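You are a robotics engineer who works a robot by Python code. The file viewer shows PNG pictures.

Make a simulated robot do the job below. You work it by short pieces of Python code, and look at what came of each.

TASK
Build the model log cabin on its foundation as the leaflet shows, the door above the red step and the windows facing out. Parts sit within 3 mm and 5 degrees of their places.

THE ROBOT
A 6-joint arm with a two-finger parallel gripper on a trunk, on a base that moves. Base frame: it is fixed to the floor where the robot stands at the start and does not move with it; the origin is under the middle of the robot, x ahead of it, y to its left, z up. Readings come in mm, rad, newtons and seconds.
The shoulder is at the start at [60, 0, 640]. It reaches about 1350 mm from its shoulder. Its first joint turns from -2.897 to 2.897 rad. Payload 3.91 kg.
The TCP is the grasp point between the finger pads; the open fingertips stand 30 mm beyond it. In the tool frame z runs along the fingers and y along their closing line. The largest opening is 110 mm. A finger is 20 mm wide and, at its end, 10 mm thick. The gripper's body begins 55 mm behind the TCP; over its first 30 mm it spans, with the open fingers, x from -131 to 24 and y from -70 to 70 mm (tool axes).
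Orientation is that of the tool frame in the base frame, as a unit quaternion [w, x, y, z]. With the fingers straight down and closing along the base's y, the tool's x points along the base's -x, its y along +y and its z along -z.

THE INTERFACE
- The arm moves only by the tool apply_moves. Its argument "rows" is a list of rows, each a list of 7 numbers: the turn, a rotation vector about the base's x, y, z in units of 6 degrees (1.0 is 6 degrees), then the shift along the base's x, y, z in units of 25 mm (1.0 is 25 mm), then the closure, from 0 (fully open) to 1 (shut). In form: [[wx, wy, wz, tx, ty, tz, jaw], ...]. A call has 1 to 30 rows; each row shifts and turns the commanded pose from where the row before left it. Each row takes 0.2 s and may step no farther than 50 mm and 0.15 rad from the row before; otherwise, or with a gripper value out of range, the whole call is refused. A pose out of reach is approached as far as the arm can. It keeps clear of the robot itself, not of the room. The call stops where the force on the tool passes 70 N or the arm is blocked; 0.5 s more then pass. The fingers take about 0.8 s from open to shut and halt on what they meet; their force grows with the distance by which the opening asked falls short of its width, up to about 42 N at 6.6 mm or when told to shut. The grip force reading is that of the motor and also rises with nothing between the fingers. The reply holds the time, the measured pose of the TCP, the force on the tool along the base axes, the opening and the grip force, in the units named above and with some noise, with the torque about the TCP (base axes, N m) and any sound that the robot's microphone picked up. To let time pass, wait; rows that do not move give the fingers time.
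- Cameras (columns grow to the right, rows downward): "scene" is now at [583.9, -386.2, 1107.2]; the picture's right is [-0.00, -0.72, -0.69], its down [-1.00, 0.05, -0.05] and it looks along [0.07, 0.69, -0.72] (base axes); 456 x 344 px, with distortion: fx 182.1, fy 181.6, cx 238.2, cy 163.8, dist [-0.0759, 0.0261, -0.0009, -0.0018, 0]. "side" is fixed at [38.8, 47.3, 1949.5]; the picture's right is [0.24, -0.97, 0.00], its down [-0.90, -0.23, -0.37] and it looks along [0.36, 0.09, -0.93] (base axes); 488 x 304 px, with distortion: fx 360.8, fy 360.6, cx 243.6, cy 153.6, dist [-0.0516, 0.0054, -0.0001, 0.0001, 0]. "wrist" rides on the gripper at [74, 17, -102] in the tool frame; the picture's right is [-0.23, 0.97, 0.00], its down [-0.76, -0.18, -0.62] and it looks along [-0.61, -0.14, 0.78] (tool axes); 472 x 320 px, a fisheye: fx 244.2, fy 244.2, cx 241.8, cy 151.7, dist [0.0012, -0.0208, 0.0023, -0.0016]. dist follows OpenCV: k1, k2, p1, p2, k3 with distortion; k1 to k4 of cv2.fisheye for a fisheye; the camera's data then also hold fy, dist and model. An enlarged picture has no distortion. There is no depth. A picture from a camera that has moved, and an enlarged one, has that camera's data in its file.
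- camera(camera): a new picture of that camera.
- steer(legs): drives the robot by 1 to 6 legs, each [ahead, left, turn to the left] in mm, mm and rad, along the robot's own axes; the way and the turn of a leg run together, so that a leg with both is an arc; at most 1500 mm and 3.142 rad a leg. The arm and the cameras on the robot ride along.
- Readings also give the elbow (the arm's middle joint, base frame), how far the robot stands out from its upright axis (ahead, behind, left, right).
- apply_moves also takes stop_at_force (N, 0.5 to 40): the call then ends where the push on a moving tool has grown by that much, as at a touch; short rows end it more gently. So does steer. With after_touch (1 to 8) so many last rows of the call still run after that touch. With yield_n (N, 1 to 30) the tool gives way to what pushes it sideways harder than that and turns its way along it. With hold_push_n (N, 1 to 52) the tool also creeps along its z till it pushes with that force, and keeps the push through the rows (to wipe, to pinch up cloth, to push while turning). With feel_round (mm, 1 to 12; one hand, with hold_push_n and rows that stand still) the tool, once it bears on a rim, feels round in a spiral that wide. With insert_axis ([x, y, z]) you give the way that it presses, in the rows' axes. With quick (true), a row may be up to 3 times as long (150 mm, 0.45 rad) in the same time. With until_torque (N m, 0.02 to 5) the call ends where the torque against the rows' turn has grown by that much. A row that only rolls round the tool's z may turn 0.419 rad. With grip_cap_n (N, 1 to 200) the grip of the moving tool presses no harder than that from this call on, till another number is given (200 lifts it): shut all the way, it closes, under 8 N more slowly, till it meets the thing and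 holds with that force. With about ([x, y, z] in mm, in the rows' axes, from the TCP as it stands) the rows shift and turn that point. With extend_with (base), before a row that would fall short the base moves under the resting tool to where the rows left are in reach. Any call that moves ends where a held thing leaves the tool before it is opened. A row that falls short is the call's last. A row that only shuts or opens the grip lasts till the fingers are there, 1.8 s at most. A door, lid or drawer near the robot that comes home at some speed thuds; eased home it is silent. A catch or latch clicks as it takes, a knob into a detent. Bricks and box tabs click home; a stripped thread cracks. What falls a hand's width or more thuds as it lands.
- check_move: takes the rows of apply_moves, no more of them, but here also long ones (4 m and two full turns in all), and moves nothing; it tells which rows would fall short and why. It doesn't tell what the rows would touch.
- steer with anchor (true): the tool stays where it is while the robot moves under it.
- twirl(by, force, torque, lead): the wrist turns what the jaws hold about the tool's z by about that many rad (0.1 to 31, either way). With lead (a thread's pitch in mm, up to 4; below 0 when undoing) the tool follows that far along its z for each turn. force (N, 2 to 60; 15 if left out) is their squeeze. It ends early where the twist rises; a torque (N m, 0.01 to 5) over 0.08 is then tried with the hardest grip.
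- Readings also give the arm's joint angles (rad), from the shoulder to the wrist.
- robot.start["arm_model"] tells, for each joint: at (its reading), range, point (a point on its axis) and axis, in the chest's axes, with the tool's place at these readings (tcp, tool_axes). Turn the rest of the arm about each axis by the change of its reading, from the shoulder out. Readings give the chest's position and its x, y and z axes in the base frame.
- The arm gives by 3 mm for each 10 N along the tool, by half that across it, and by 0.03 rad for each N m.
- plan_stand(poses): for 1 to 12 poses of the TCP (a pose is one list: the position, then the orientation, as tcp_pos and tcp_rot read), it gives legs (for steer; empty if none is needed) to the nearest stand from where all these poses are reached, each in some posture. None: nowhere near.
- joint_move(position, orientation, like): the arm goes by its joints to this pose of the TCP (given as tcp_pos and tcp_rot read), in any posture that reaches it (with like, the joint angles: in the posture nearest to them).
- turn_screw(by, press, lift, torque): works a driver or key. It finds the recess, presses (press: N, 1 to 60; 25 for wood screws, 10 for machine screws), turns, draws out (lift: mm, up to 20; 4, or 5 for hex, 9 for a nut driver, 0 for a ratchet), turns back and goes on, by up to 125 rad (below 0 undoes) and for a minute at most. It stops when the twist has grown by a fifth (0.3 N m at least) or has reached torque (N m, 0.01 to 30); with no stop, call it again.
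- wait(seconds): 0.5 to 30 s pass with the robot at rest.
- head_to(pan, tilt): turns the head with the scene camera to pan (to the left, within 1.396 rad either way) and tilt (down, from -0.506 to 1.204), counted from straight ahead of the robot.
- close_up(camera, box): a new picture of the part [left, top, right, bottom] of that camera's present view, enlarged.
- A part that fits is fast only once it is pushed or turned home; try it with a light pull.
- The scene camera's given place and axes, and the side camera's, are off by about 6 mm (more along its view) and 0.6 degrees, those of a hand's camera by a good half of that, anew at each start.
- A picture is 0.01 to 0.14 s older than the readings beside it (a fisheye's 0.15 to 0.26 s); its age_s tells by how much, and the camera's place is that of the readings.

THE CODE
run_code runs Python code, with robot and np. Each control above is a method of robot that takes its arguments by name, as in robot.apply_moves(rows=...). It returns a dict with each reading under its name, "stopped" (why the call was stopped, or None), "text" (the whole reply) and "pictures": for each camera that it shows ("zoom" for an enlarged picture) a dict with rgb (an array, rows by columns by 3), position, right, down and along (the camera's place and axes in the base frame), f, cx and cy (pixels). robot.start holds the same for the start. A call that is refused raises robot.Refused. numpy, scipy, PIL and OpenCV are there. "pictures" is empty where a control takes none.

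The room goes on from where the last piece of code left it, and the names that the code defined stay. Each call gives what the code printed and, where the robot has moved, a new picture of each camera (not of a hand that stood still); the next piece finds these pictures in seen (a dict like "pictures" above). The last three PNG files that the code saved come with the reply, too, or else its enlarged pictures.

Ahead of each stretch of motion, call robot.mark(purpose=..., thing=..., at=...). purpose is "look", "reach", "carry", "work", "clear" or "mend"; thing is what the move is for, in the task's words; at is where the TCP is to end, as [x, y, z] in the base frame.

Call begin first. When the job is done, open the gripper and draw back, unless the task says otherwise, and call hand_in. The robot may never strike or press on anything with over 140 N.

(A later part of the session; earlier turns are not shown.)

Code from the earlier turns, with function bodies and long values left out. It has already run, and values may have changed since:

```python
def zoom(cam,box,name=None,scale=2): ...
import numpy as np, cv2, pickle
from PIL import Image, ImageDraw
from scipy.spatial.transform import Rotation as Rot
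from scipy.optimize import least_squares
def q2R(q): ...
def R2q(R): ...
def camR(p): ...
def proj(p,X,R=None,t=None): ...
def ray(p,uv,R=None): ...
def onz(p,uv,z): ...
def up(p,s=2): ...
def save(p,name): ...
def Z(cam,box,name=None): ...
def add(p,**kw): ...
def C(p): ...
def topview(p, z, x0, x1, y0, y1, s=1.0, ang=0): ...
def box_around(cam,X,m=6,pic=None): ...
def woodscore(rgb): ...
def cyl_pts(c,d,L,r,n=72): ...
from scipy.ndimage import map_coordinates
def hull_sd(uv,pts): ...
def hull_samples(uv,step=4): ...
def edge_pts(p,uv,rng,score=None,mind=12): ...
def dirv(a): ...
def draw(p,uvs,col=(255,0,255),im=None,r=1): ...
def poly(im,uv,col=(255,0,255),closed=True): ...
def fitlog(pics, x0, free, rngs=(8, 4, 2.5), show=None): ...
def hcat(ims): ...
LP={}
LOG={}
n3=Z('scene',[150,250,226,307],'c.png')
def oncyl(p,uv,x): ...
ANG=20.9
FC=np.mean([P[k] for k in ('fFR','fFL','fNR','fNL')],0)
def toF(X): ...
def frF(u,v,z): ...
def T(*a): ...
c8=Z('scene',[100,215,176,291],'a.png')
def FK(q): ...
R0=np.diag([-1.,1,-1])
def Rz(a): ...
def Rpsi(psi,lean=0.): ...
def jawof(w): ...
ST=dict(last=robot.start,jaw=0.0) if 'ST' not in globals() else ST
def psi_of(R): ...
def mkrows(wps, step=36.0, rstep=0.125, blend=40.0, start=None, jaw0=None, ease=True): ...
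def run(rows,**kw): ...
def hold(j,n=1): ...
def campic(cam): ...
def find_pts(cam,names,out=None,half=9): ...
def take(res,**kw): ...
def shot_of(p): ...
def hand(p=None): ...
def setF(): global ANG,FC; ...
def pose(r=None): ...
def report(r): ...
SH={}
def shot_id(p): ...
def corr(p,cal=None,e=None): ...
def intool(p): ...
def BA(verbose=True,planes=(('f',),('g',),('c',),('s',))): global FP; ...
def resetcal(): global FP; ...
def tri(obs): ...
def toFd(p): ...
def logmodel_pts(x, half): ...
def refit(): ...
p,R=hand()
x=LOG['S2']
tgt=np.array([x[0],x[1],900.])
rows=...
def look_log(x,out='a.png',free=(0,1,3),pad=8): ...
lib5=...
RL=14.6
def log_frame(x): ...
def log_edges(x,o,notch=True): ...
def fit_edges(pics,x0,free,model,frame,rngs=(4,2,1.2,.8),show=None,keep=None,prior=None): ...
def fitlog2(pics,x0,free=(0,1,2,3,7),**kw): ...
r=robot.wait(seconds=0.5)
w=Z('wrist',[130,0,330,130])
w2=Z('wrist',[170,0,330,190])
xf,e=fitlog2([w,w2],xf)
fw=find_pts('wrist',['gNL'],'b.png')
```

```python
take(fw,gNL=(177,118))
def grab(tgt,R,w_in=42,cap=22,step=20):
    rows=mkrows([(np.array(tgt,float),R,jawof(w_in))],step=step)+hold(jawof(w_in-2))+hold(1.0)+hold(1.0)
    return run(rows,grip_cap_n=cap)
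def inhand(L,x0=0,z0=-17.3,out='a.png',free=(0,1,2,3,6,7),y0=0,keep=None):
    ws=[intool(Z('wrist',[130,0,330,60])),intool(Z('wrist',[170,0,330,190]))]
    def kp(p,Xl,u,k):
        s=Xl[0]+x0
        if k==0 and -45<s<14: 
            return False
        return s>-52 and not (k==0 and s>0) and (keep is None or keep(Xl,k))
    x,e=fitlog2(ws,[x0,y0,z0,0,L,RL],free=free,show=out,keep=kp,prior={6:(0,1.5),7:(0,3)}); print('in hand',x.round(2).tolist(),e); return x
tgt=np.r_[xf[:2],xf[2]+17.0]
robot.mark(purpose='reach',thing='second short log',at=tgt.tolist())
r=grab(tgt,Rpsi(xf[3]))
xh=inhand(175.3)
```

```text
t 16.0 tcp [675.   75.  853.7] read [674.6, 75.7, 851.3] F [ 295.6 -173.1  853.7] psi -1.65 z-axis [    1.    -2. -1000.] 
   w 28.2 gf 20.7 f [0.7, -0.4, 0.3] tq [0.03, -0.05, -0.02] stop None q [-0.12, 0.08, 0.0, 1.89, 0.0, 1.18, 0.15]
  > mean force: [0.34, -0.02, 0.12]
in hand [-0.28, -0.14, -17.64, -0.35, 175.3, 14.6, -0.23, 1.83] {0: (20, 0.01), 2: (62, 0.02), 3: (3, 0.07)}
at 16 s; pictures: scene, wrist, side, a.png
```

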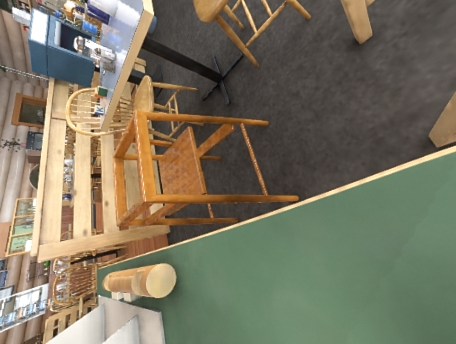

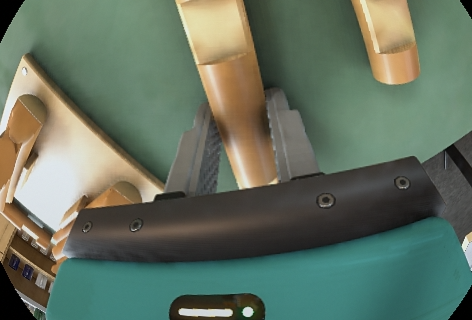

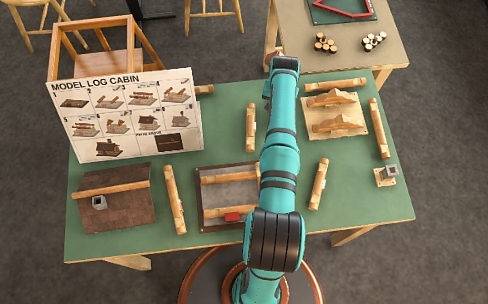

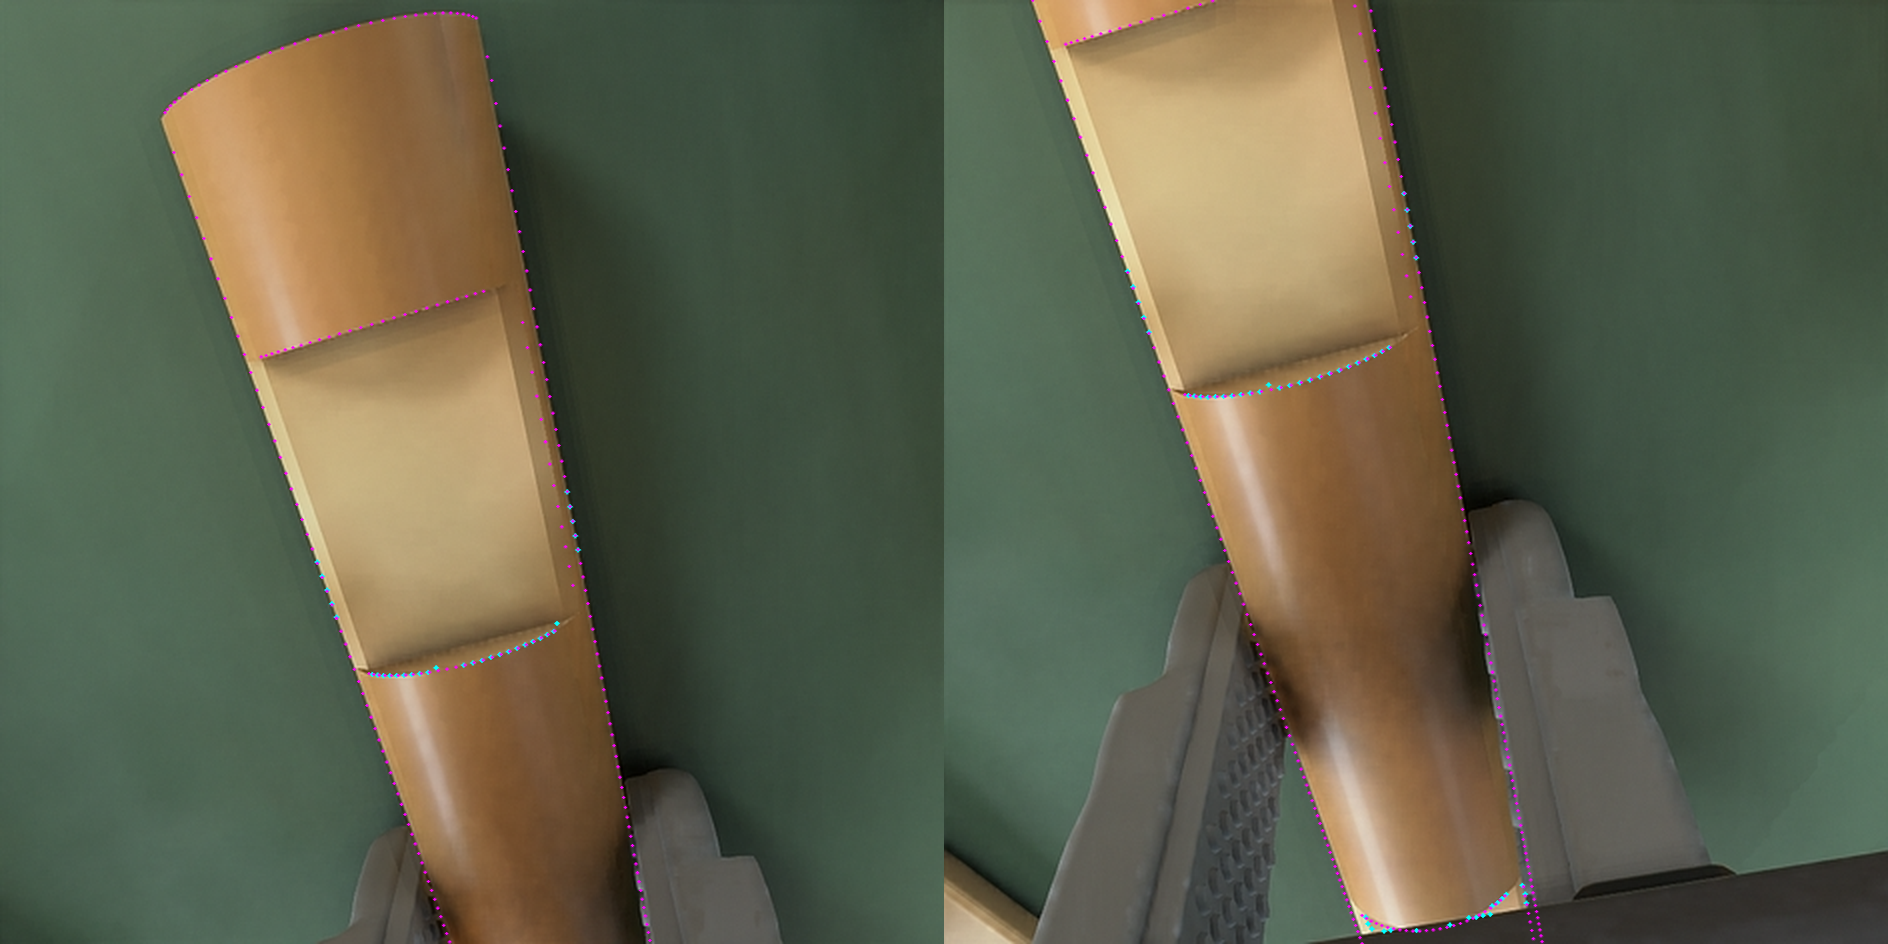

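```python
lib6=r'''
def pose(r=None):
    if r is None: return ST['cmd'][0].copy(),ST['cmd'][1].copy()
    return np.array(r['tcp_pos'],float),q2R(r['tcp_rot'])
def rollout(rows,start=None):
    p,R=pose() if start is None else start; out=[]
    for w in rows:
        p=p+np.array(w[3:6])*25; R=Rot.from_rotvec(np.radians(np.array(w[:3])*6)).as_matrix()@R; out.append((p,R))
    return out
def meanpose(*ps):
    return np.mean([a[0] for a in ps],0),Rot.from_matrix([a[1] for a in ps]).mean().as_matrix()
def run(rows,**kw):
    for i in range(0,len(rows),30):
        part=rows[i:i+30]; r=robot.apply_moves(rows=part,**kw); ST['last']=r; ST['jaw']=part[-1][6]
        if r['stopped']:
            ST['cmd']=meanpose(hand(),pose(r)); break
        ST['cmd']=rollout(part)[-1]
    report(r); print('   cmd',ST['cmd'][0],'F',toF(ST['cmd'][0])); return r
SHO=np.array([60.,0,640])
def armpts(p,R):
    W=p-205*R[:,2]; d=W-SHO; h=np.hypot(d[0],d[1]); e=np.array([d[0],d[1],0])/h; D=np.linalg.norm(d)
    a=np.arctan2(d[2],h)+np.arccos(np.clip((594.5**2+D*D-549.5**2)/(2*594.5*D),-1,1))
    E=SHO+594.5*(np.cos(a)*e+np.array([0,0,np.sin(a)])); return W,E
HEAD=[np.array([-110,0,-130.]),np.array([-114,55,-72.])]
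def spheres(p,R,held=None):
    W,E=armpts(p,R); S=[]
    for t in np.linspace(0,1,6): S.append(('head',p+R@(HEAD[0]+t*(HEAD[1]-HEAD[0])),38))
    for y in (-45,0,45):
        for z in (-75,-105): S.append(('body',p+R@np.array([0,y,z]),32))
    S.append(('wcam',p+R@np.array([80,17,-112.]),25))
    for z in (-140,-170): S.append(('wrist',p+R@np.array([0,0,z]),48))
    S.append(('wrist',W,62))
    for t in np.linspace(0,.9,16): S.append(('fore',W+t*(E-W),48+15*t))
    for t in np.linspace(.1,.7,16): S.append(('upper',SHO+t*(E-SHO),60))
    if held is not None:
        for x,r in held: S.append(('held',p+R@np.array(x,float),r))
    return S
def d_leaf(X):
    f=toF(X); a=np.array([169.,824]); b=np.array([319.,1087]); q=np.array([f[0],f[2]]); t=np.clip((q-a)@(b-a)/((b-a)@(b-a)),0,1)
    return np.hypot(np.linalg.norm(q-a-t*(b-a)),max(94-f[1],f[1]-516,0))
def d_table(X):
    f=toF(X); return np.hypot(max(-149-f[0],0),max(f[2]-822.5,760-f[2],0))
def clear(rows,held=None,start=None):
    best={}
    for i,(p,R) in enumerate(rollout(rows,start)):
        for n,X,r in spheres(p,R,held):
            for on,fn in (('leaf',d_leaf),('table',d_table)):
                if n=='held' and on=='table': continue
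                d=fn(X)-r
                if d<best.get((n,on),(1e9,))[0]: best[(n,on)]=(round(d),i)
    print('rows',len(rows),'clear:',{k:v for k,v in best.items() if v[0]<45})
    for i in range(0,len(rows),30) if start is None else []:
        if i==0: print(robot.check_move(rows=rows[:30])['text'])
def heldlog(L,x0=0,z=17.5): return [([-x0+s,0,z],15) for s in np.linspace(-L/2+5,L/2-5,9)]
'''
exec(lib6); open('lib6.py','w').write(lib6)
ST['cmd']=(np.array([675.3,72.7,853.6]),meanpose(hand(),pose(ST['last']),(np.zeros(3),Rpsi(-1.6)))[1])
ZS=839.4  # slab top
p,R=pose(); zt=ZS+14.6+17.6
rows=mkrows([(p+[0,0,62],R,1.0),(frF(45,-70,918),Rpsi(ANG),1.0),(frF(0,80,zt+40),Rpsi(ANG),1.0),(frF(0,80,zt+22),Rpsi(ANG),1.0)],blend=[30,80,15])+hold(1.0,2)
clear(rows,heldlog(175))
```

```text
rows 18 clear: {}
every row is in reach
at 16 s; pictures: scene, wrist, side
```

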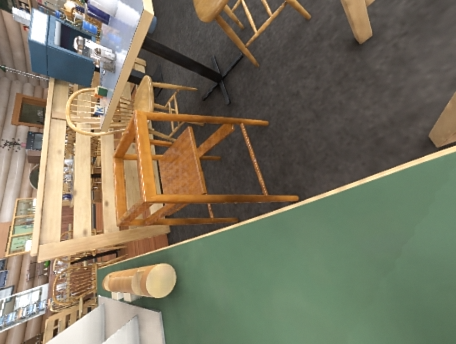

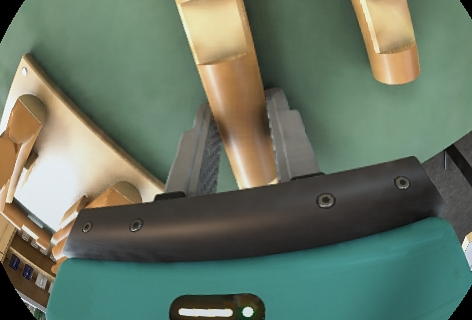

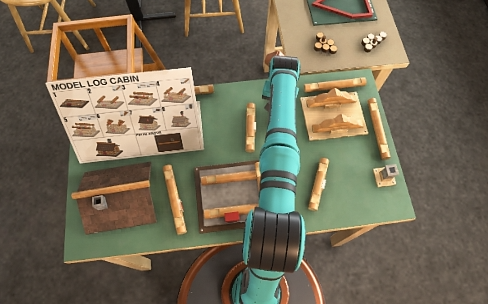

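```python
robot.mark(purpose='carry',thing='second short log',at=frF(0,80,zt).tolist())
r=run(rows)
xh=inhand(175.3,out='a.png')
lib7=r'''
def inside_cyl(Q,x,shrink=.3):
    c,R=log_frame(x); l=(Q-c)@R; return (np.abs(l[...,0])<x[4]/2)&(l[...,1]**2+l[...,2]**2<(x[5]-shrink)**2)
def lg(u,v,z,along,L): return np.array([u,v,z,0 if along=='u' else 90,L,RL,0,0.])
PLACED=[lg(-55,0,ZS,'v',225.3),lg(55,0,ZS,'v',225.3),lg(0,-80,ZS+14.6,'u',175.3)]
def cab_frame(x): return x[:3],Rot.from_euler('ZYX',[x[3],x[4],x[5]],degrees=True).as_matrix()
def cab_model_factory(hp,w,held=None,extra=()):
    # hp: hand pose (given frame); held: in-hand log vector
    def model(x,o):
        c,R=cab_frame(x); oF=R.T@(o-c); X=[];T_=[];K=[];own=[]
        for i,l in enumerate(PLACED):
            lc,lR=log_frame(l); a,t,k=log_edges(l,oF); A=a@lR.T+lc; m=(A[:,2]>ZS+.8)&(k!=3)
            X+=list(A[m]); T_+=list((t@lR.T)[m]); K+=list(k[m]); own+=[i]*m.sum()
        cs=np.array([[-61.8,49.3],[-61.8,6],[-87.6,6],[-87.6,49.3]])
        for a,b in zip(cs,np.roll(cs,-1,0)):
            for t in np.linspace(.08,.92,12): X.append(np.r_[a+t*(b-a),853.1]); T_.append(np.r_[(b-a)/np.linalg.norm(b-a),0]); K.append(4); own.append(-1)
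        for Xe,Te in extra: X.append(Xe); T_.append(Te); K.append(5); own.append(-1)
        X=np.array(X);T_=np.array(T_);K=np.array(K);own=np.array(own)
        d=oF-X; D=np.linalg.norm(d,axis=1,keepdims=True); Q=X[:,None]+(d/D)[:,None]*np.arange(1,170,1.)[None,:,None]
        hid=np.zeros(len(X),bool)
        for i,l in enumerate(PLACED): hid|=inside_cyl(Q,l,-.8).any(1)&(own!=i)&~((own==-1)&(i==0))
        hid|=((Q[...,0]>-89)&(Q[...,0]<-61)&(Q[...,1]>5)&(Q[...,1]<50)&(Q[...,2]<854)).any(1)&(own!=-1)
        Ql=((Q@R.T+c)-hp[0])@hp[1]
        ay=np.abs(Ql[...,1])
        hid|=((np.abs(Ql[...,0])<15)&(ay>w/2-3)&(ay<w/2+24)&(Ql[...,2]<33)).any(1)
        hid|=((Ql[...,0]<28)&(Ql[...,0]>-30)&(ay<75)&(Ql[...,2]<-52)).any(1)
        if held is not None:
            Qh=Ql@R0.T
            hid|=(held(Qh) if callable(held) else inside_cyl(Qh,held,-2.5)).any(1)
        return X[~hid],T_[~hid],K[~hid]
    return model
def raw(p):
    q=dict(p); q['rel']=True; return q
def locate(held=None,boxes=([90,0,350,170],[230,0,472,170],[0,0,240,170]),out='b.png',rngs=(4,2,1.2,.8),x0=None):
    hp=hand(); ws=[raw(Z('wrist',b)) for b in boxes]
    x0=np.r_[FC[:2],0,ANG,0,0] if x0 is None else x0
    m=cab_model_factory(hp,ST['last']['width'],held)
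    # tilt about the work, not about the floor
    def fr(x):
        R=Rot.from_euler('ZYX',[x[3],x[4],x[5]],degrees=True).as_matrix(); pv=np.array([0,0,860.]); return x[:3]+pv-R@pv,R
    def mm(x,o):
        c,R=fr(x); return m(np.r_[c,x[3:]],o)
    x,e=fit_edges(ws,x0,range(6),mm,fr,rngs=rngs,show=out,prior={4:(0,.05),5:(0,.05)})
    c,R=fr(x); pF=R.T@(hp[0]-c); RF=R.T@hp[1]
    real=(frF(*pF),Rz(ANG)@RF)
    print('cabin',(x-np.r_[FC[:2],0,ANG,0,0]).round(2).tolist(),e)
    print('hand in F',pF.round(2).tolist(),'psi %.2f'%psi_of(RF),'z',(RF[:,2]*1000).round(0),' cmd in F',toF(ST['cmd'][0]).round(2).tolist(),'psi %.2f'%(psi_of(ST['cmd'][1])-ANG),(Rz(-ANG)@ST['cmd'][1][:,2]*1000).round(0))
    return real
def held_pose(real,xh):
    c,R=log_frame(xh); return real[0]+real[1]@R0.T@c, real[1]@R0.T@R
def show_held(real,xh):
    c,R=held_pose(real,xh); RF=Rz(-ANG)@R; e=Rot.from_matrix(RF).as_euler('ZYX',degrees=True)
    print('held log in F',toF(c).round(2).tolist(),'yaw,pitch,roll',e.round(2).tolist())
'''
exec(lib7); open('lib7.py','w').write(lib7)
real=locate(xh); show_held(real,xh)
```

```text
t 19.7 tcp [307.  208.1 892.8] read [307.1, 208.0, 892.0] F [ -1.4  81.7 892.8] psi 20.71 z-axis [    0.     1. -1000.] 
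   w 28.2 gf 19.9 f [-0.3, -0.4, -0.4] tq [-0.03, -0.02, -0.02] stop None q [-0.7, -0.45, 0.0, 2.28, 0.0, 1.31, 0.34]
  > mean force: [-0.34, -0.12, -0.58]
   cmd [308.9 207.  893.6] F [  0.   80.  893.6]
in hand [2.74, -3.74, -24.4, -1.71, 175.3, 14.6, 2.13, -2.86] {0: (20, 0.41), 2: (50, 0.02), 3: (21, 0.09)}
cabin [-1.96, 0.84, -1.51, 0.04, -0.07, 0.37] {0: (337, 0.07), 1: (148, 0.09), 2: (93, 0.25), 4: (84, 0.17)}
hand in F [0.28, 80.48, 893.83] psi -0.07 z [   -0.    -5. -1000.]  cmd in F [0.0, 80.0, 893.6] psi 0.00 [   -0.     0. -1000.]
held log in F [3.0, 76.6, 869.45] yaw,pitch,roll [-1.77, -2.11, -3.16]
at 20 s; pictures: scene, wrist, side, a.png
```

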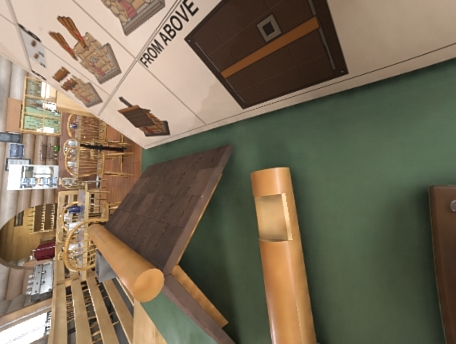

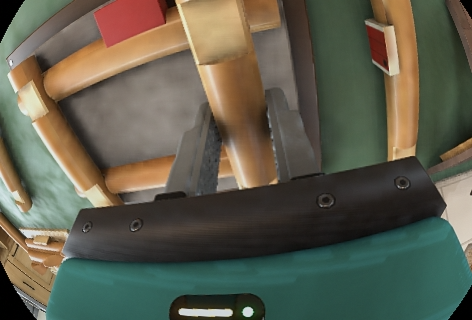

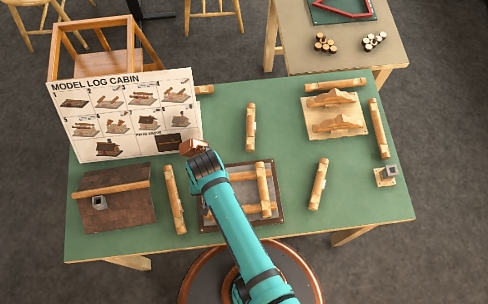

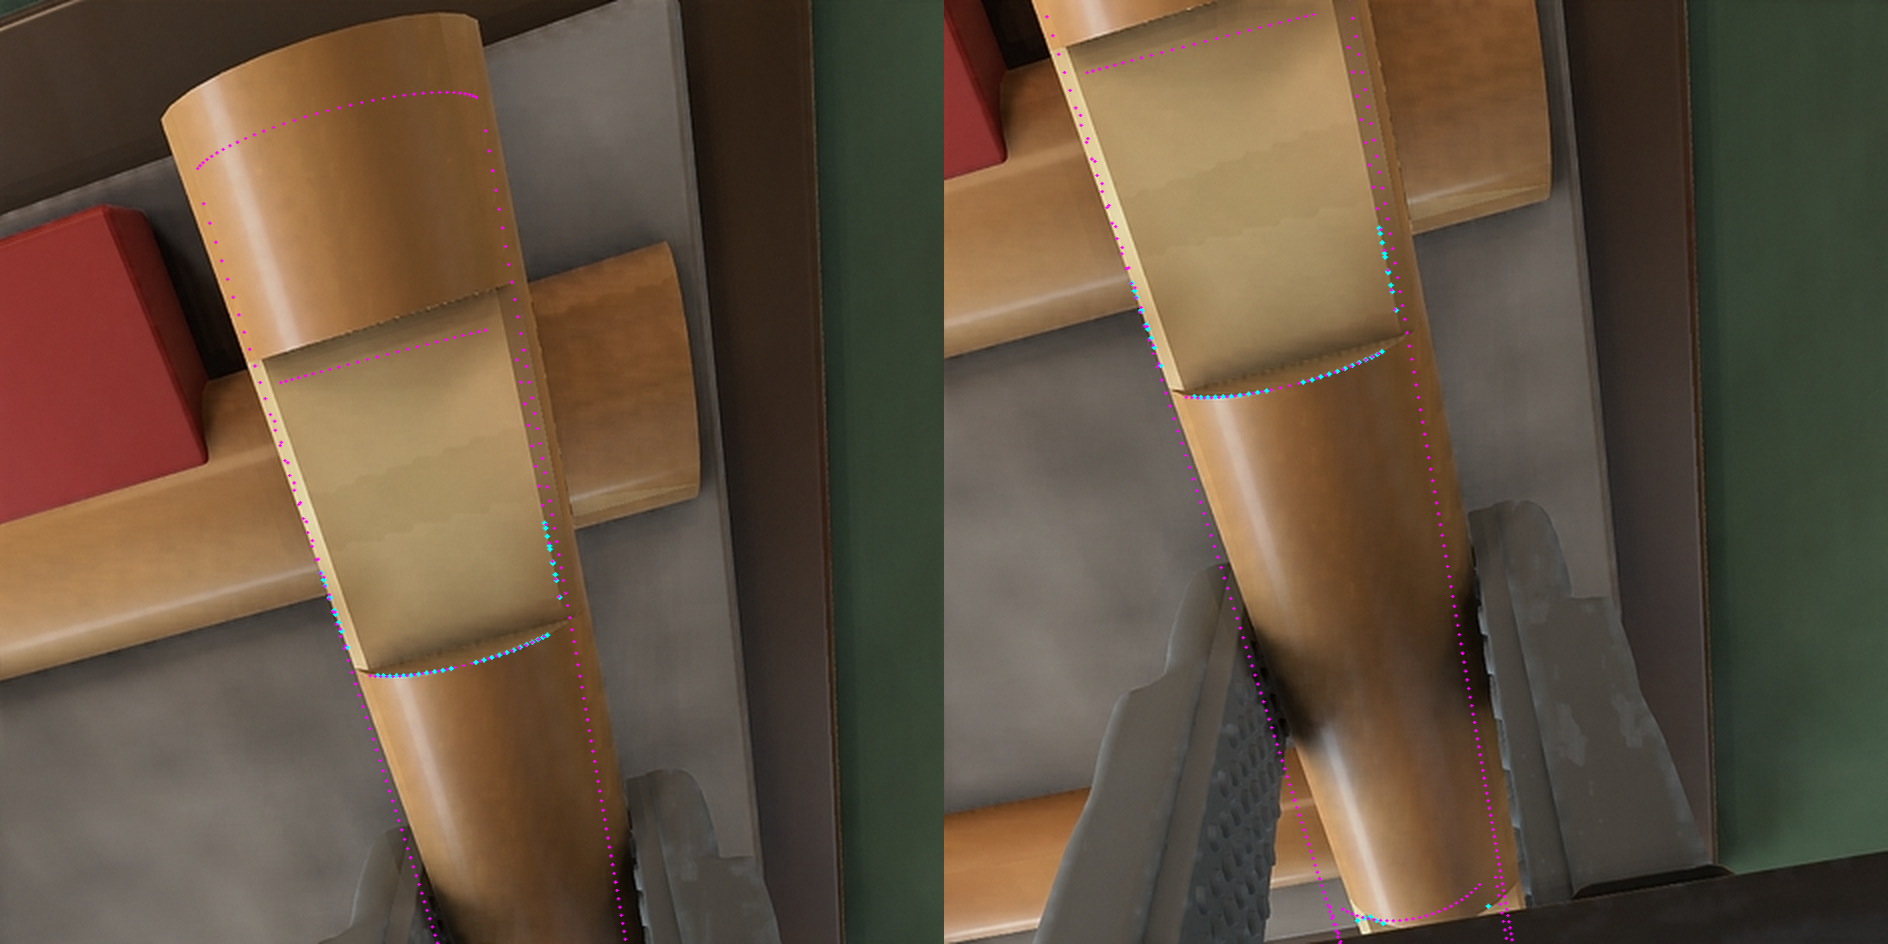

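```python
def inhand(L,x0=0,z0=-17.3,out='a.png',free=(0,1,2,3,6,7),y0=0,keep=None,rngs=(2.5,1.5,1,.7),x=None):
    ws=[intool(Z('wrist',[130,0,330,60])),intool(Z('wrist',[170,0,330,190]))]
    def kp(p,Xl,u,k):
        s=Xl[0]+x0
        return s<45 and not (k==0 and s>-22) and (keep is None or keep(Xl,k))
    x,e=fitlog2(ws,[x0,y0,z0,0,L,RL] if x is None else x,free=free,show=out,keep=kp,prior={6:(0,1.),7:(0,2)},rngs=rngs); print('in hand',x.round(2).tolist(),e); return x
_save=save
def save(p,name):
    im=p['rgb'] if isinstance(p,dict) else p
    if im.shape[1]>1900: im=cv2.resize(im,None,fx=1900/im.shape[1],fy=1900/im.shape[1],interpolation=cv2.INTER_AREA)
    Image.fromarray(im).save(name)
xh=inhand(175.3); real=locate(xh); show_held(real,xh)
```

```text
in hand [-0.27, 0.05, -17.88, -0.11, 175.3, 14.6, -0.46, 14.41] {0: (104, 0.03), 1: (36, 0.06), 2: (104, 0.03), 3: (27, 0.01)}
cabin [-1.96, 0.83, -1.52, 0.03, -0.04, 0.37] {0: (330, 0.08), 1: (148, 0.09), 2: (87, 0.25), 4: (83, 0.19)}
hand in F [0.24, 80.49, 893.85] psi -0.06 z [    0.    -5. -1000.]  cmd in F [0.0, 80.0, 893.6] psi 0.00 [   -0.     0. -1000.]
held log in F [-0.03, 80.44, 875.96] yaw,pitch,roll [-0.17, 0.46, 14.11]
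at 20 s; pictures: a.png, b.png
```

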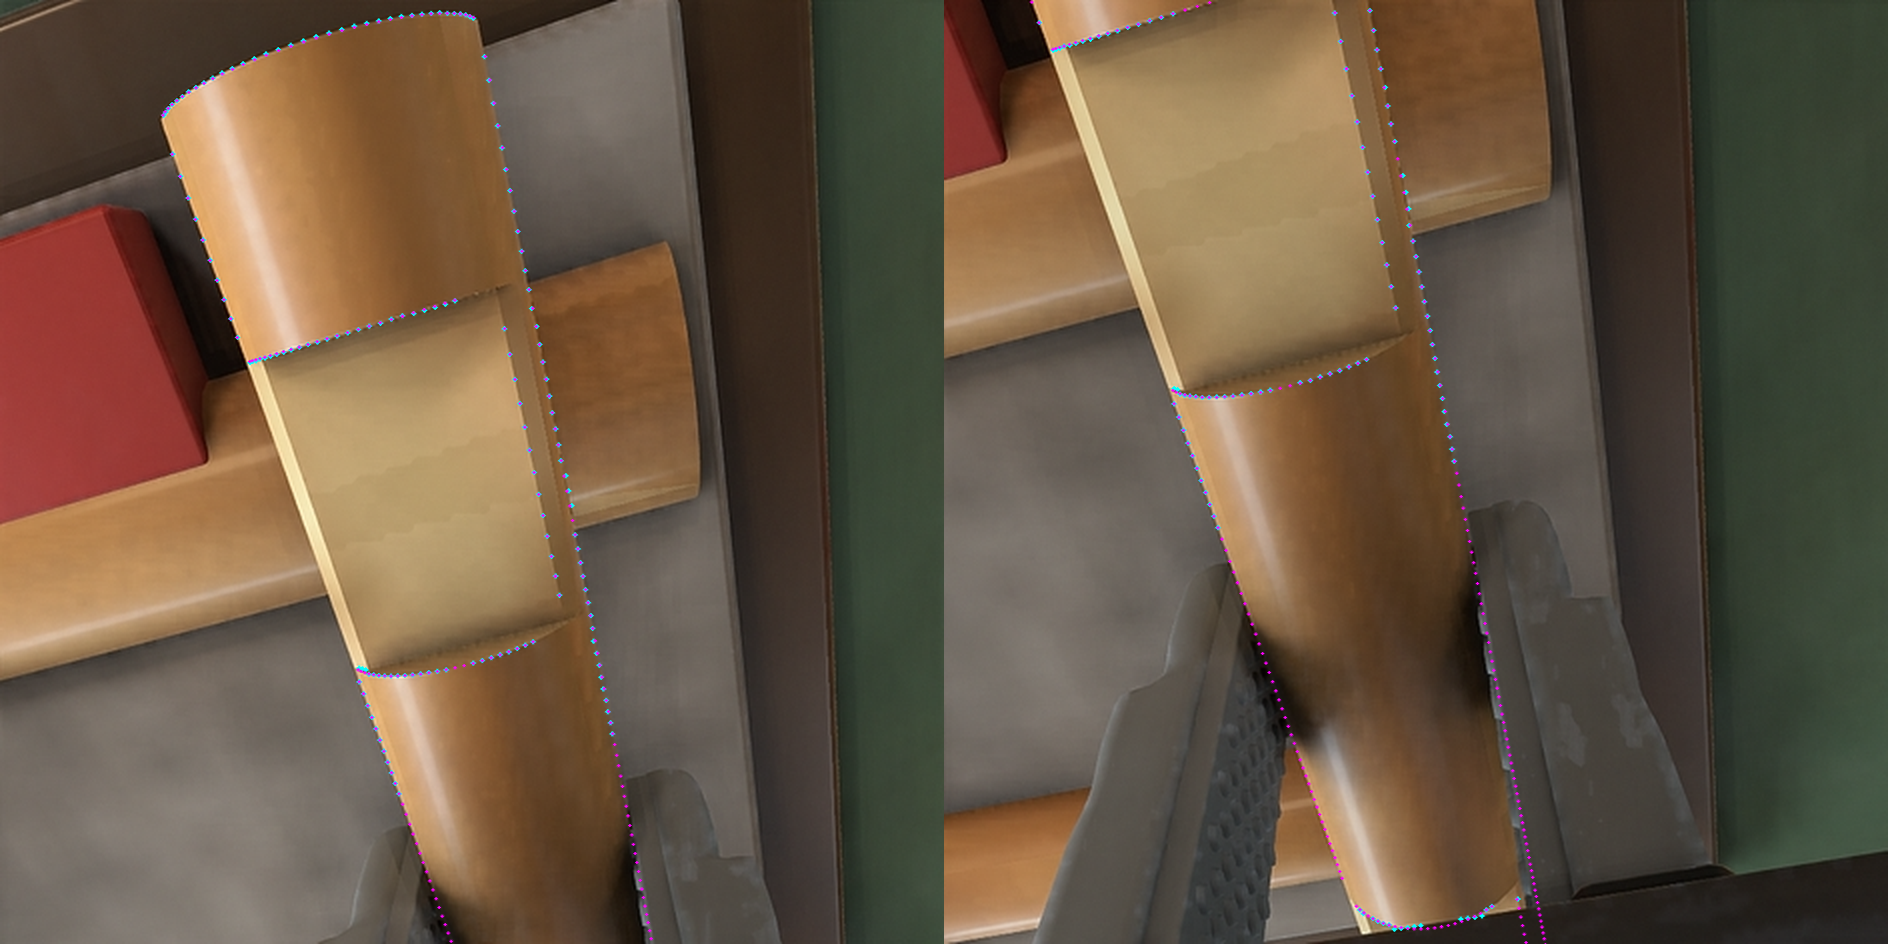

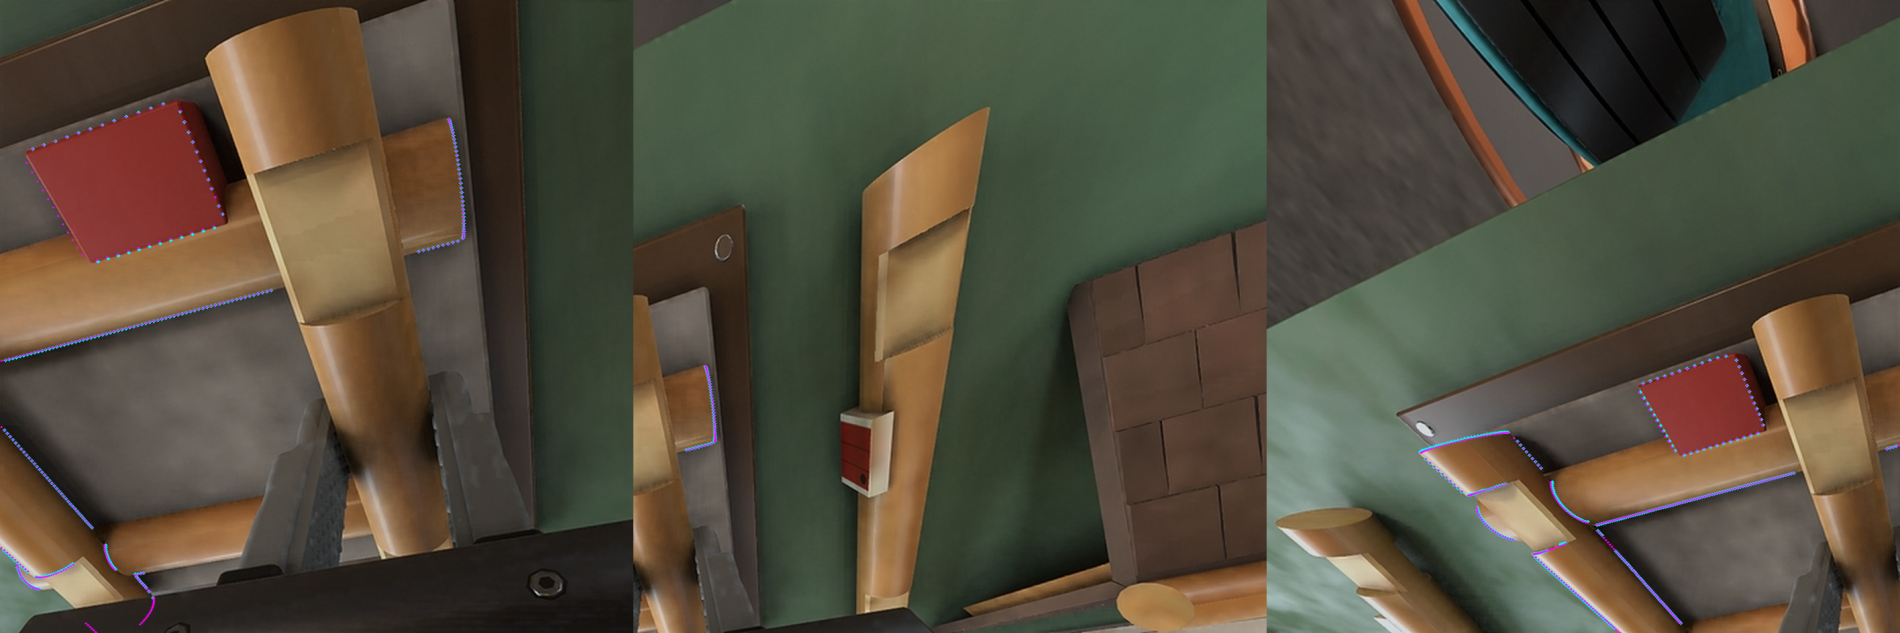

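```python
src=lib5.replace("X0=np.array([0,sg*13.55,5.45])","X0=np.array([0,sg*12.05,8.0])").replace("if (ol-X0)@np.array([0,sg*.93,.37])<.15*np.linalg.norm(ol-X0): continue","if (ol-X0)@np.array([0,sg*.85,.52])<.2*np.linalg.norm(ol-X0): continue")
exec(src); lib5=src
xh=inhand(175.3,out=None); show_held(real,xh)
def seat_rows(real,xh,u,v,z,yaw,over=1.5,fix_tilt=False):
    c,R=held_pose(real,xh); e=Rot.from_matrix(Rz(-ANG)@R).as_euler('ZYX',degrees=True)
    dy=(yaw-e[0]+90)%180-90; dR=Rz(dy)
    p,Rc=pose(); newc=frF(u,v,z); dp=newc-dR@(c-real[0])-real[0]
    print('correction',dp.round(2).tolist(),round(dy,2))
    a=p+np.r_[dp[:2],-4.]; b=p+dp-[0,0,over]
    return mkrows([(a,dR@Rc,1.0),(b,dR@Rc,1.0)],step=5,blend=2,ease=False)
assert abs(xh[7])<4
rows=seat_rows(real,xh,0,80,ZS+14.6,0); print(len(rows))
r=run(rows+hold(1.0,2),stop_at_force=6)
xh2=inhand(175.3,out=None); real=locate(xh2,boxes=([90,0,350,170],[0,0,240,170])); show_held(real,xh2)
```

```text
in hand [-0.27, 0.05, -17.88, -0.12, 175.3, 14.6, -0.45, 2.12] {0: (148, 0.02), 1: (36, 0.06), 2: (103, 0.02), 3: (27, 0.01)}
held log in F [-0.03, 80.44, 875.97] yaw,pitch,roll [-0.18, 0.45, 1.81]
correction [0.18, -0.4, -21.97] 0.18
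5
t 21.5 tcp [308.2 208.3 870.7] read [306.9, 207.9, 870.1] F [ -0.1  81.5 870.7] psi 20.71 z-axis [   -0.     1. -1000.] 
   w 28.2 gf 20.5 f [0.3, 0.5, 0.2] tq [-0.01, 0.04, 0.0] stop stopped in row 7: the force on the tool changed by as much as was asked; the commanded pose now lies on the row's line, as far along as the tool got q [-0.7, -0.44, 0.0, 2.32, 0.0, 1.27, 0.34]
  > mean force: [0.78, 0.81, 5.7]
  > stopped in row 7: the force on the tool changed by as much as was asked; the commanded pose now lies on the row's line, as far along as the tool got
   cmd [307.6 208.1 870.4] F [ -0.8  81.5 870.4]
in hand [-0.27, 0.09, -17.83, -0.08, 175.3, 14.6, -0.35, 2.24] {0: (150, 0.03), 1: (36, 0.07), 2: (103, 0.03), 3: (27, 0.01)}
cabin [-0.75, 1.81, -1.8, 0.12, -0.09, 0.29] {0: (249, 0.06), 1: (82, 0.12), 2: (55, 0.2), 4: (81, 0.16)}
hand in F [0.14, 79.62, 872.09] psi -0.16 z [   -2.    -4. -1000.]  cmd in F [-0.8, 81.55, 870.4] psi -0.02 [   -1.     1. -1000.]
held log in F [-0.16, 79.64, 854.26] yaw,pitch,roll [-0.24, 0.44, 1.99]
at 22 s; pictures: scene, wrist, side, b.png
```

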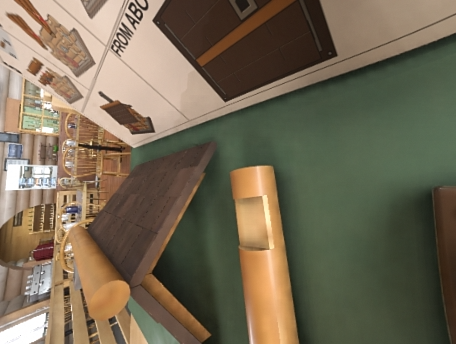

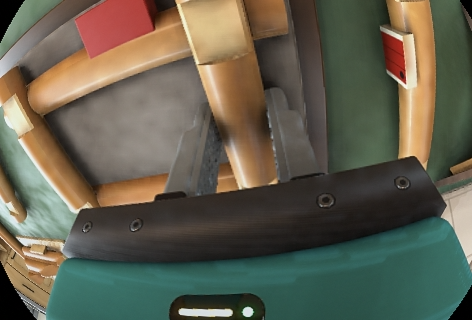

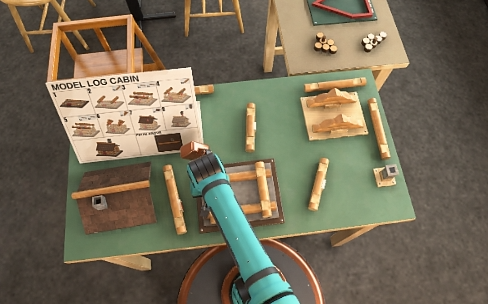

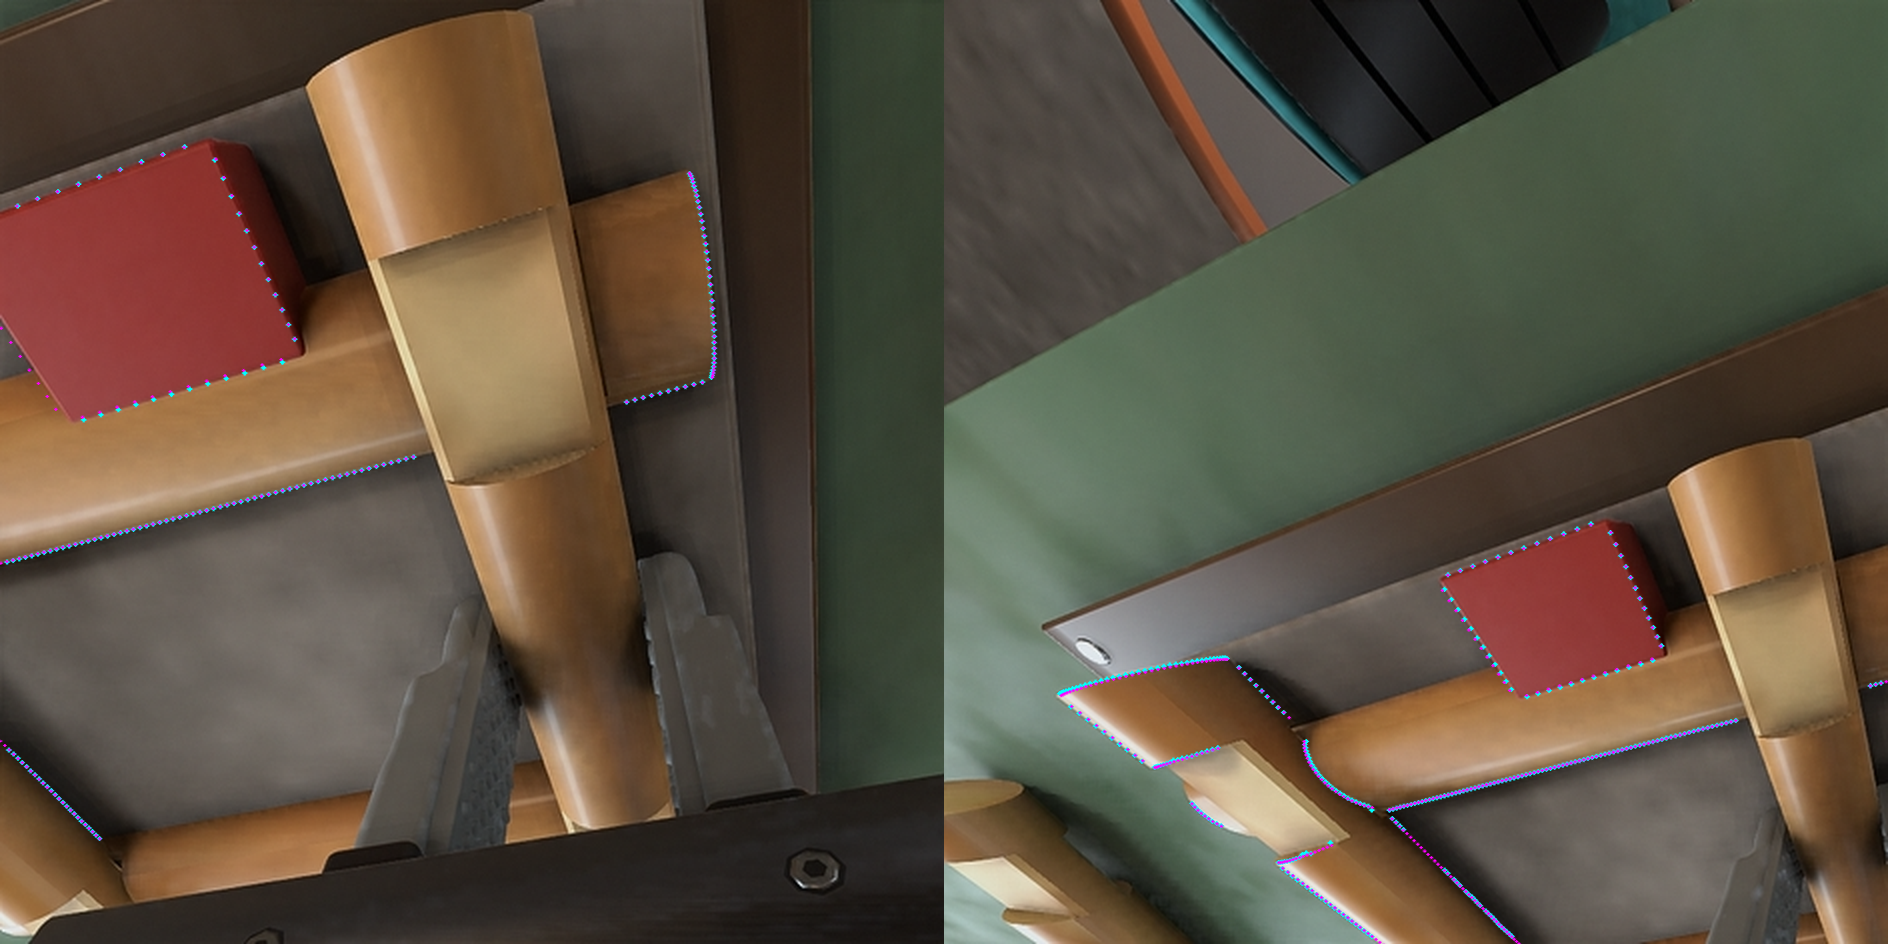

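```python
def setshot(real):
    p=campic('wrist'); k=shot_id(p); t,R=hand(p); SH[k]['sp']=campic('scene')['position']
    SH[k]['e']=np.r_[Rot.from_matrix(real[1]@R.T).as_rotvec(),real[0]-t]; return k
setshot(real); ST['cmd']=(real[0].copy(),meanpose(real,ST['cmd'])[1])
PLACED.append(lg(0,80,ZS+14.7,'u',175.3))
e1=Z('scene',[70,200,200,330],'a.png'); e2=Z('wrist',[330,0,472,110],'b.png'); e3=Z('side',[65,155,165,240],'c.png')
x=LOG['D1']; x=np.r_[x[:2],836.5,x[3],225.3,RL]
print(fitlog2([Z('wrist',[330,0,472,170]),Z('scene',[200,150,330,344])]+LP['D1'][:1],x,free=(0,1,2,3)))
```

```text
(array([271.9, 326.4, 834.8,  29.7, 225.3,  14.6,   0. ,   0. ]), {0: (510, 0.2), 1: (150, 0.12), 2: (151, 0.31), 3: (49, 0.26)})
at 22 s; pictures: a.png, b.png, c.png
```

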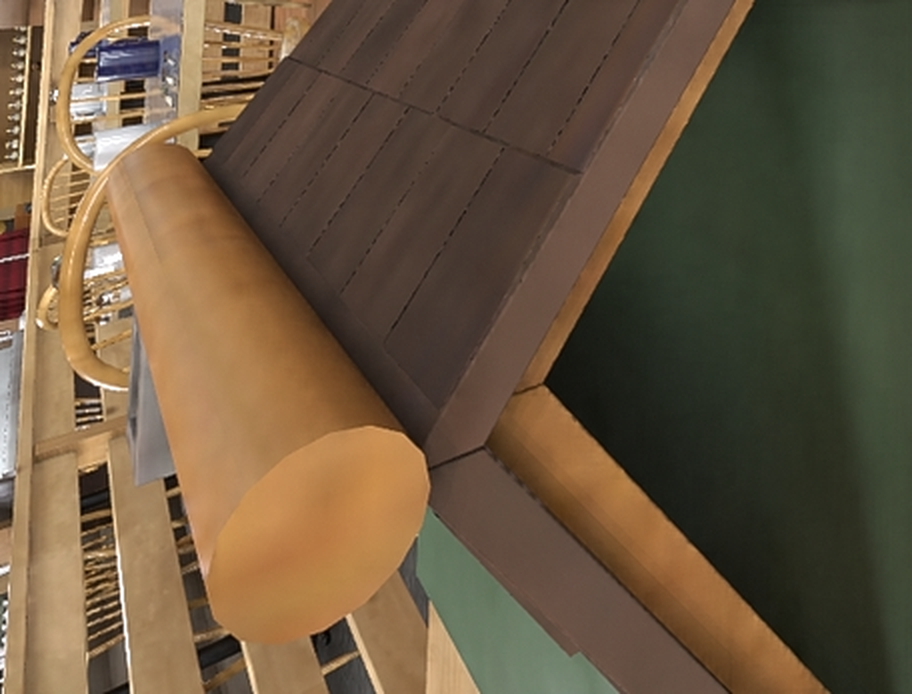

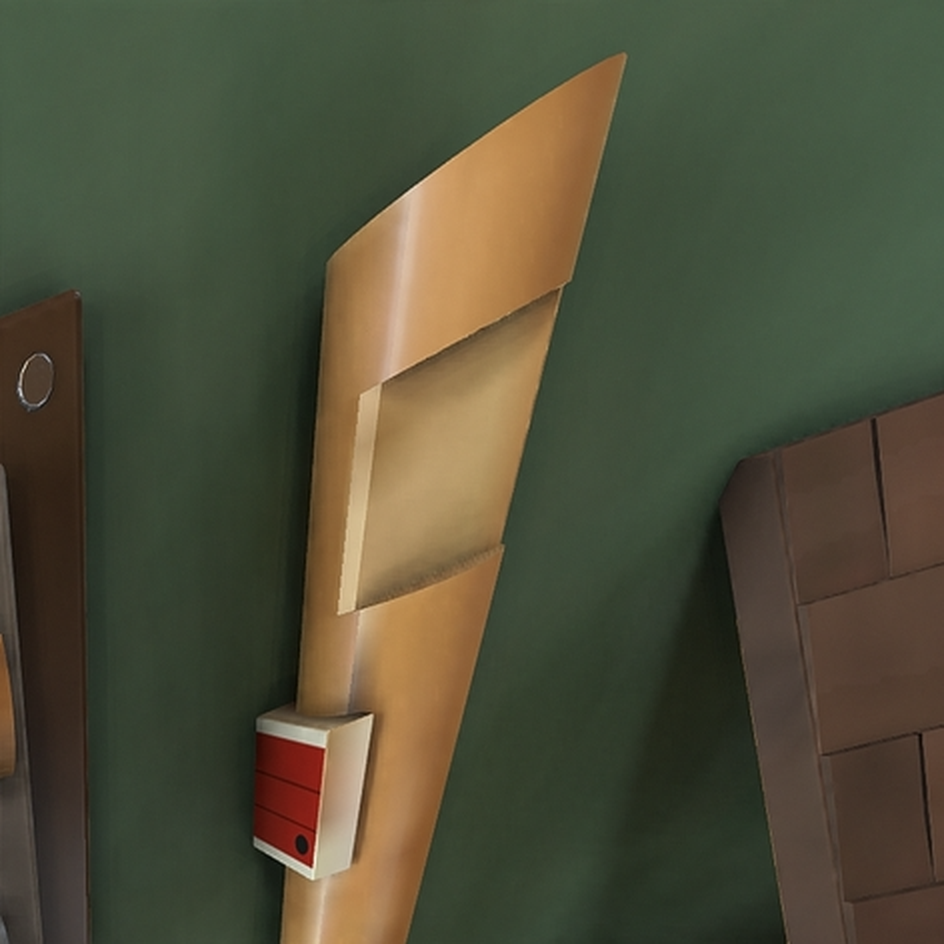

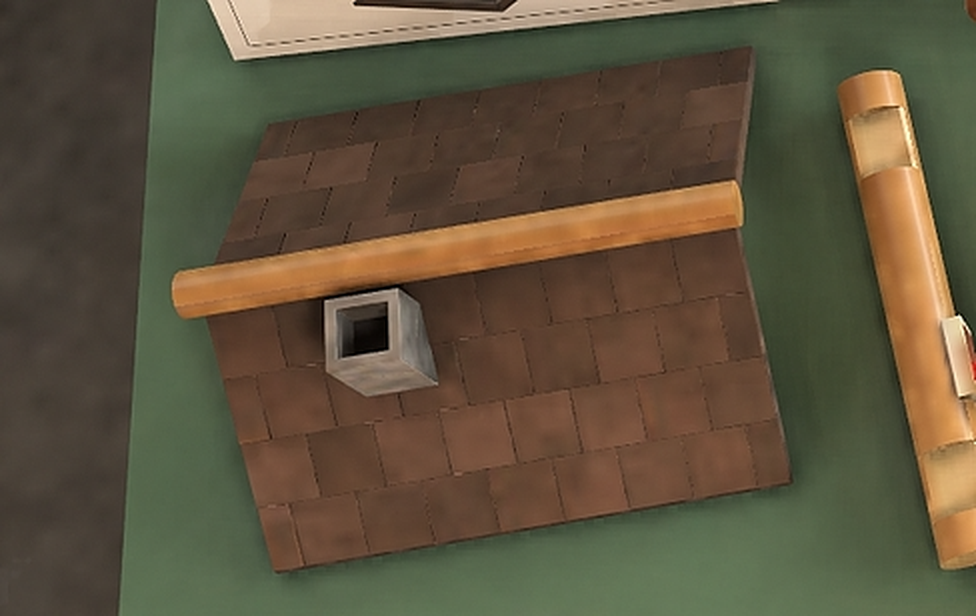

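```python
print('ridge end',*T(e1,(320,533),e3,(739,204),c8,(352,366)))
print('ridge L',*T(e3,(177,295),c8,(224,428)))
print('under apex',*T(e1,(485,448),c8,(398,353)))
print('rib apex low',*T(e1,(545,384),c8,(403,355)))
xD=np.array([271.9,326.4,836.3,29.7,225.3,RL])
def loc(x,X): 
    c,R=log_frame(np.r_[x,np.zeros(8-len(x))]); return R.T@(X-c)
for a,b in [((330,729),(39,278)),((317,879),(35,158))]:
    X=tri([(C(e2),a),(C(n3),(b[0]+10,b[1]))])[0] if False else None
# door corners: front face
for n,a,b in [('near top',(330,729),(51,278)),('far top',(317,879),(36,157)),('near bottom',(257,719),(141,245)),('far bottom',(254,846),(123,127))]:
    X,e=tri([(C(e2),a),(C(n3),b)]); print(n,loc(xD,X),e)
```

```text
ridge end [284.  397.3 907.6] [ 44.1 266.8 907.6] [0.1 0.2 0.3]
ridge L [190.  610.6 911.6] [ 31.8 499.6 911.6] [0.4 0.4]
under apex [283.2 399.8 889.8] [ 44.3 269.5 889.8] [0.4 0.4]
rib apex low [278.7 409.6 881.9] [ 43.5 280.2 881.9] [2.8 2.8]
near top [-46.8 -19.5  14.5] [0.2 0.2]
far top [-11.2 -18.2  13.5] [0.3 0.3]
near bottom [-46.6 -20.  -12.7] [0.4 0.4]
far bottom [-11.2 -19.4 -13.5] [0.1 0.1]
at 22 s; pictures: none, as the robot has not moved
```

```python
def release(w=46,name=''):
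    p,R=pose(); robot.mark(purpose='clear',thing=name,at=(p+[0,0,40]).tolist())
    rows=hold(jawof(w)); return run(rows)
p,R=pose(); g=xD[:3]+3*dirv(xD[3])
rows=mkrows([(p+[0,0,48],R,jawof(46)),(np.r_[g[:2],920],Rpsi(xD[3]),jawof(52)),(np.r_[g[:2],893],Rpsi(xD[3]),jawof(52))],blend=[22,22],jaw0=jawof(46))+hold(jawof(52),2)
clear(rows)
release(46,'second short log')
robot.mark(purpose='reach',thing='door log',at=np.r_[g[:2],853.5].tolist())
r=run(rows)
def look_log(x,boxes=([130,0,330,110],[170,0,330,190]),out='a.png',free=(0,1,2,3,7),keep=None):
    hp=hand(); ws=[raw(Z('wrist',b)) for b in boxes]; x=np.r_[x,np.zeros(8-len(x))].copy()
    w=ST['last']['width']
    def model(x,o):
        X,T_,K=log_edges(x,o); c,R=log_frame(x); Xw=X@R.T+c; d=o-Xw; d/=np.linalg.norm(d,axis=1,keepdims=True)
        Ql=((Xw[:,None]+d[:,None]*np.arange(1,200,1.5)[None,:,None])-hp[0])@hp[1]; ay=np.abs(Ql[...,1])
        hid=((np.abs(Ql[...,0])<15)&(ay>w/2-3)&(ay<w/2+24)&(Ql[...,2]<33)).any(1)|((Ql[...,0]<28)&(Ql[...,0]>-30)&(ay<75)&(Ql[...,2]<-52)).any(1)
        if keep is not None: hid|=~np.array([keep(a,k) for a,k in zip(X,K)])
        return X[~hid],T_[~hid],K[~hid]
    x0=x.copy()
    x,e=fit_edges(ws,x,[f for f in free if f<6],model,log_frame,rngs=(6,3))
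    x,e=fit_edges(ws,x,free,model,log_frame,rngs=(2,1.2,.8),show=out,prior={7:(0,2),6:(0,.3)})
    # into the commanded frame
    p,R=pose(); c=p+(x[:3]-hp[0]); y=x.copy(); y[:3]=c
    print('log',x.round(2).tolist(),e,'\n in cmd frame',c,'vs map',c-x0[:3]); return y
xf=look_log(xD,keep=lambda X,k: not(-52<X[0]<-6 and X[1]<0))
```

```text
rows 9 clear: {}
every row is in reach
t 22.1 tcp [307.6 208.8 872.1] read [307.4, 207.6, 869.8] F [ -0.5  82.2 872.1] psi 20.67 z-axis [   -1.    -0. -1000.] 
   w 46.1 gf 0.1 f [0.2, -0.3, 0.7] tq [0.0, -0.02, 0.01] stop None q [-0.7, -0.44, 0.0, 2.32, 0.0, 1.27, 0.34]
  > mean force: [-0.11, 0.08, 0.07]
   cmd [309.1 206.7 872.1] F [  0.1  79.6 872.1]
t 24.0 tcp [272.9 330.8 891.9] read [271.7, 330.5, 890.3] F [ 10.2 208.6 891.9] psi 29.79 z-axis [    0.     1. -1000.] 
   w 51.6 gf 0.1 f [-0.3, 0.0, -0.1] tq [0.02, -0.02, 0.01] stop None q [-1.0, -0.32, 0.0, 2.2, 0.0, 1.27, 0.48]
  > mean force: [0.27, 0.01, -0.45]
   cmd [274.5 327.9 893. ] F [ 10.7 205.3 893. ]
log [270.38, 327.99, 835.93, 29.87, 225.3, 14.6, 0.0, 2.65] {0: (324, 0.01), 2: (40, 0.03), 3: (8, 0.0)} 
 in cmd frame [272. 325. 837.] vs map [ 0.1 -1.4  0.7]
at 24 s; pictures: scene, wrist, side, a.png
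```

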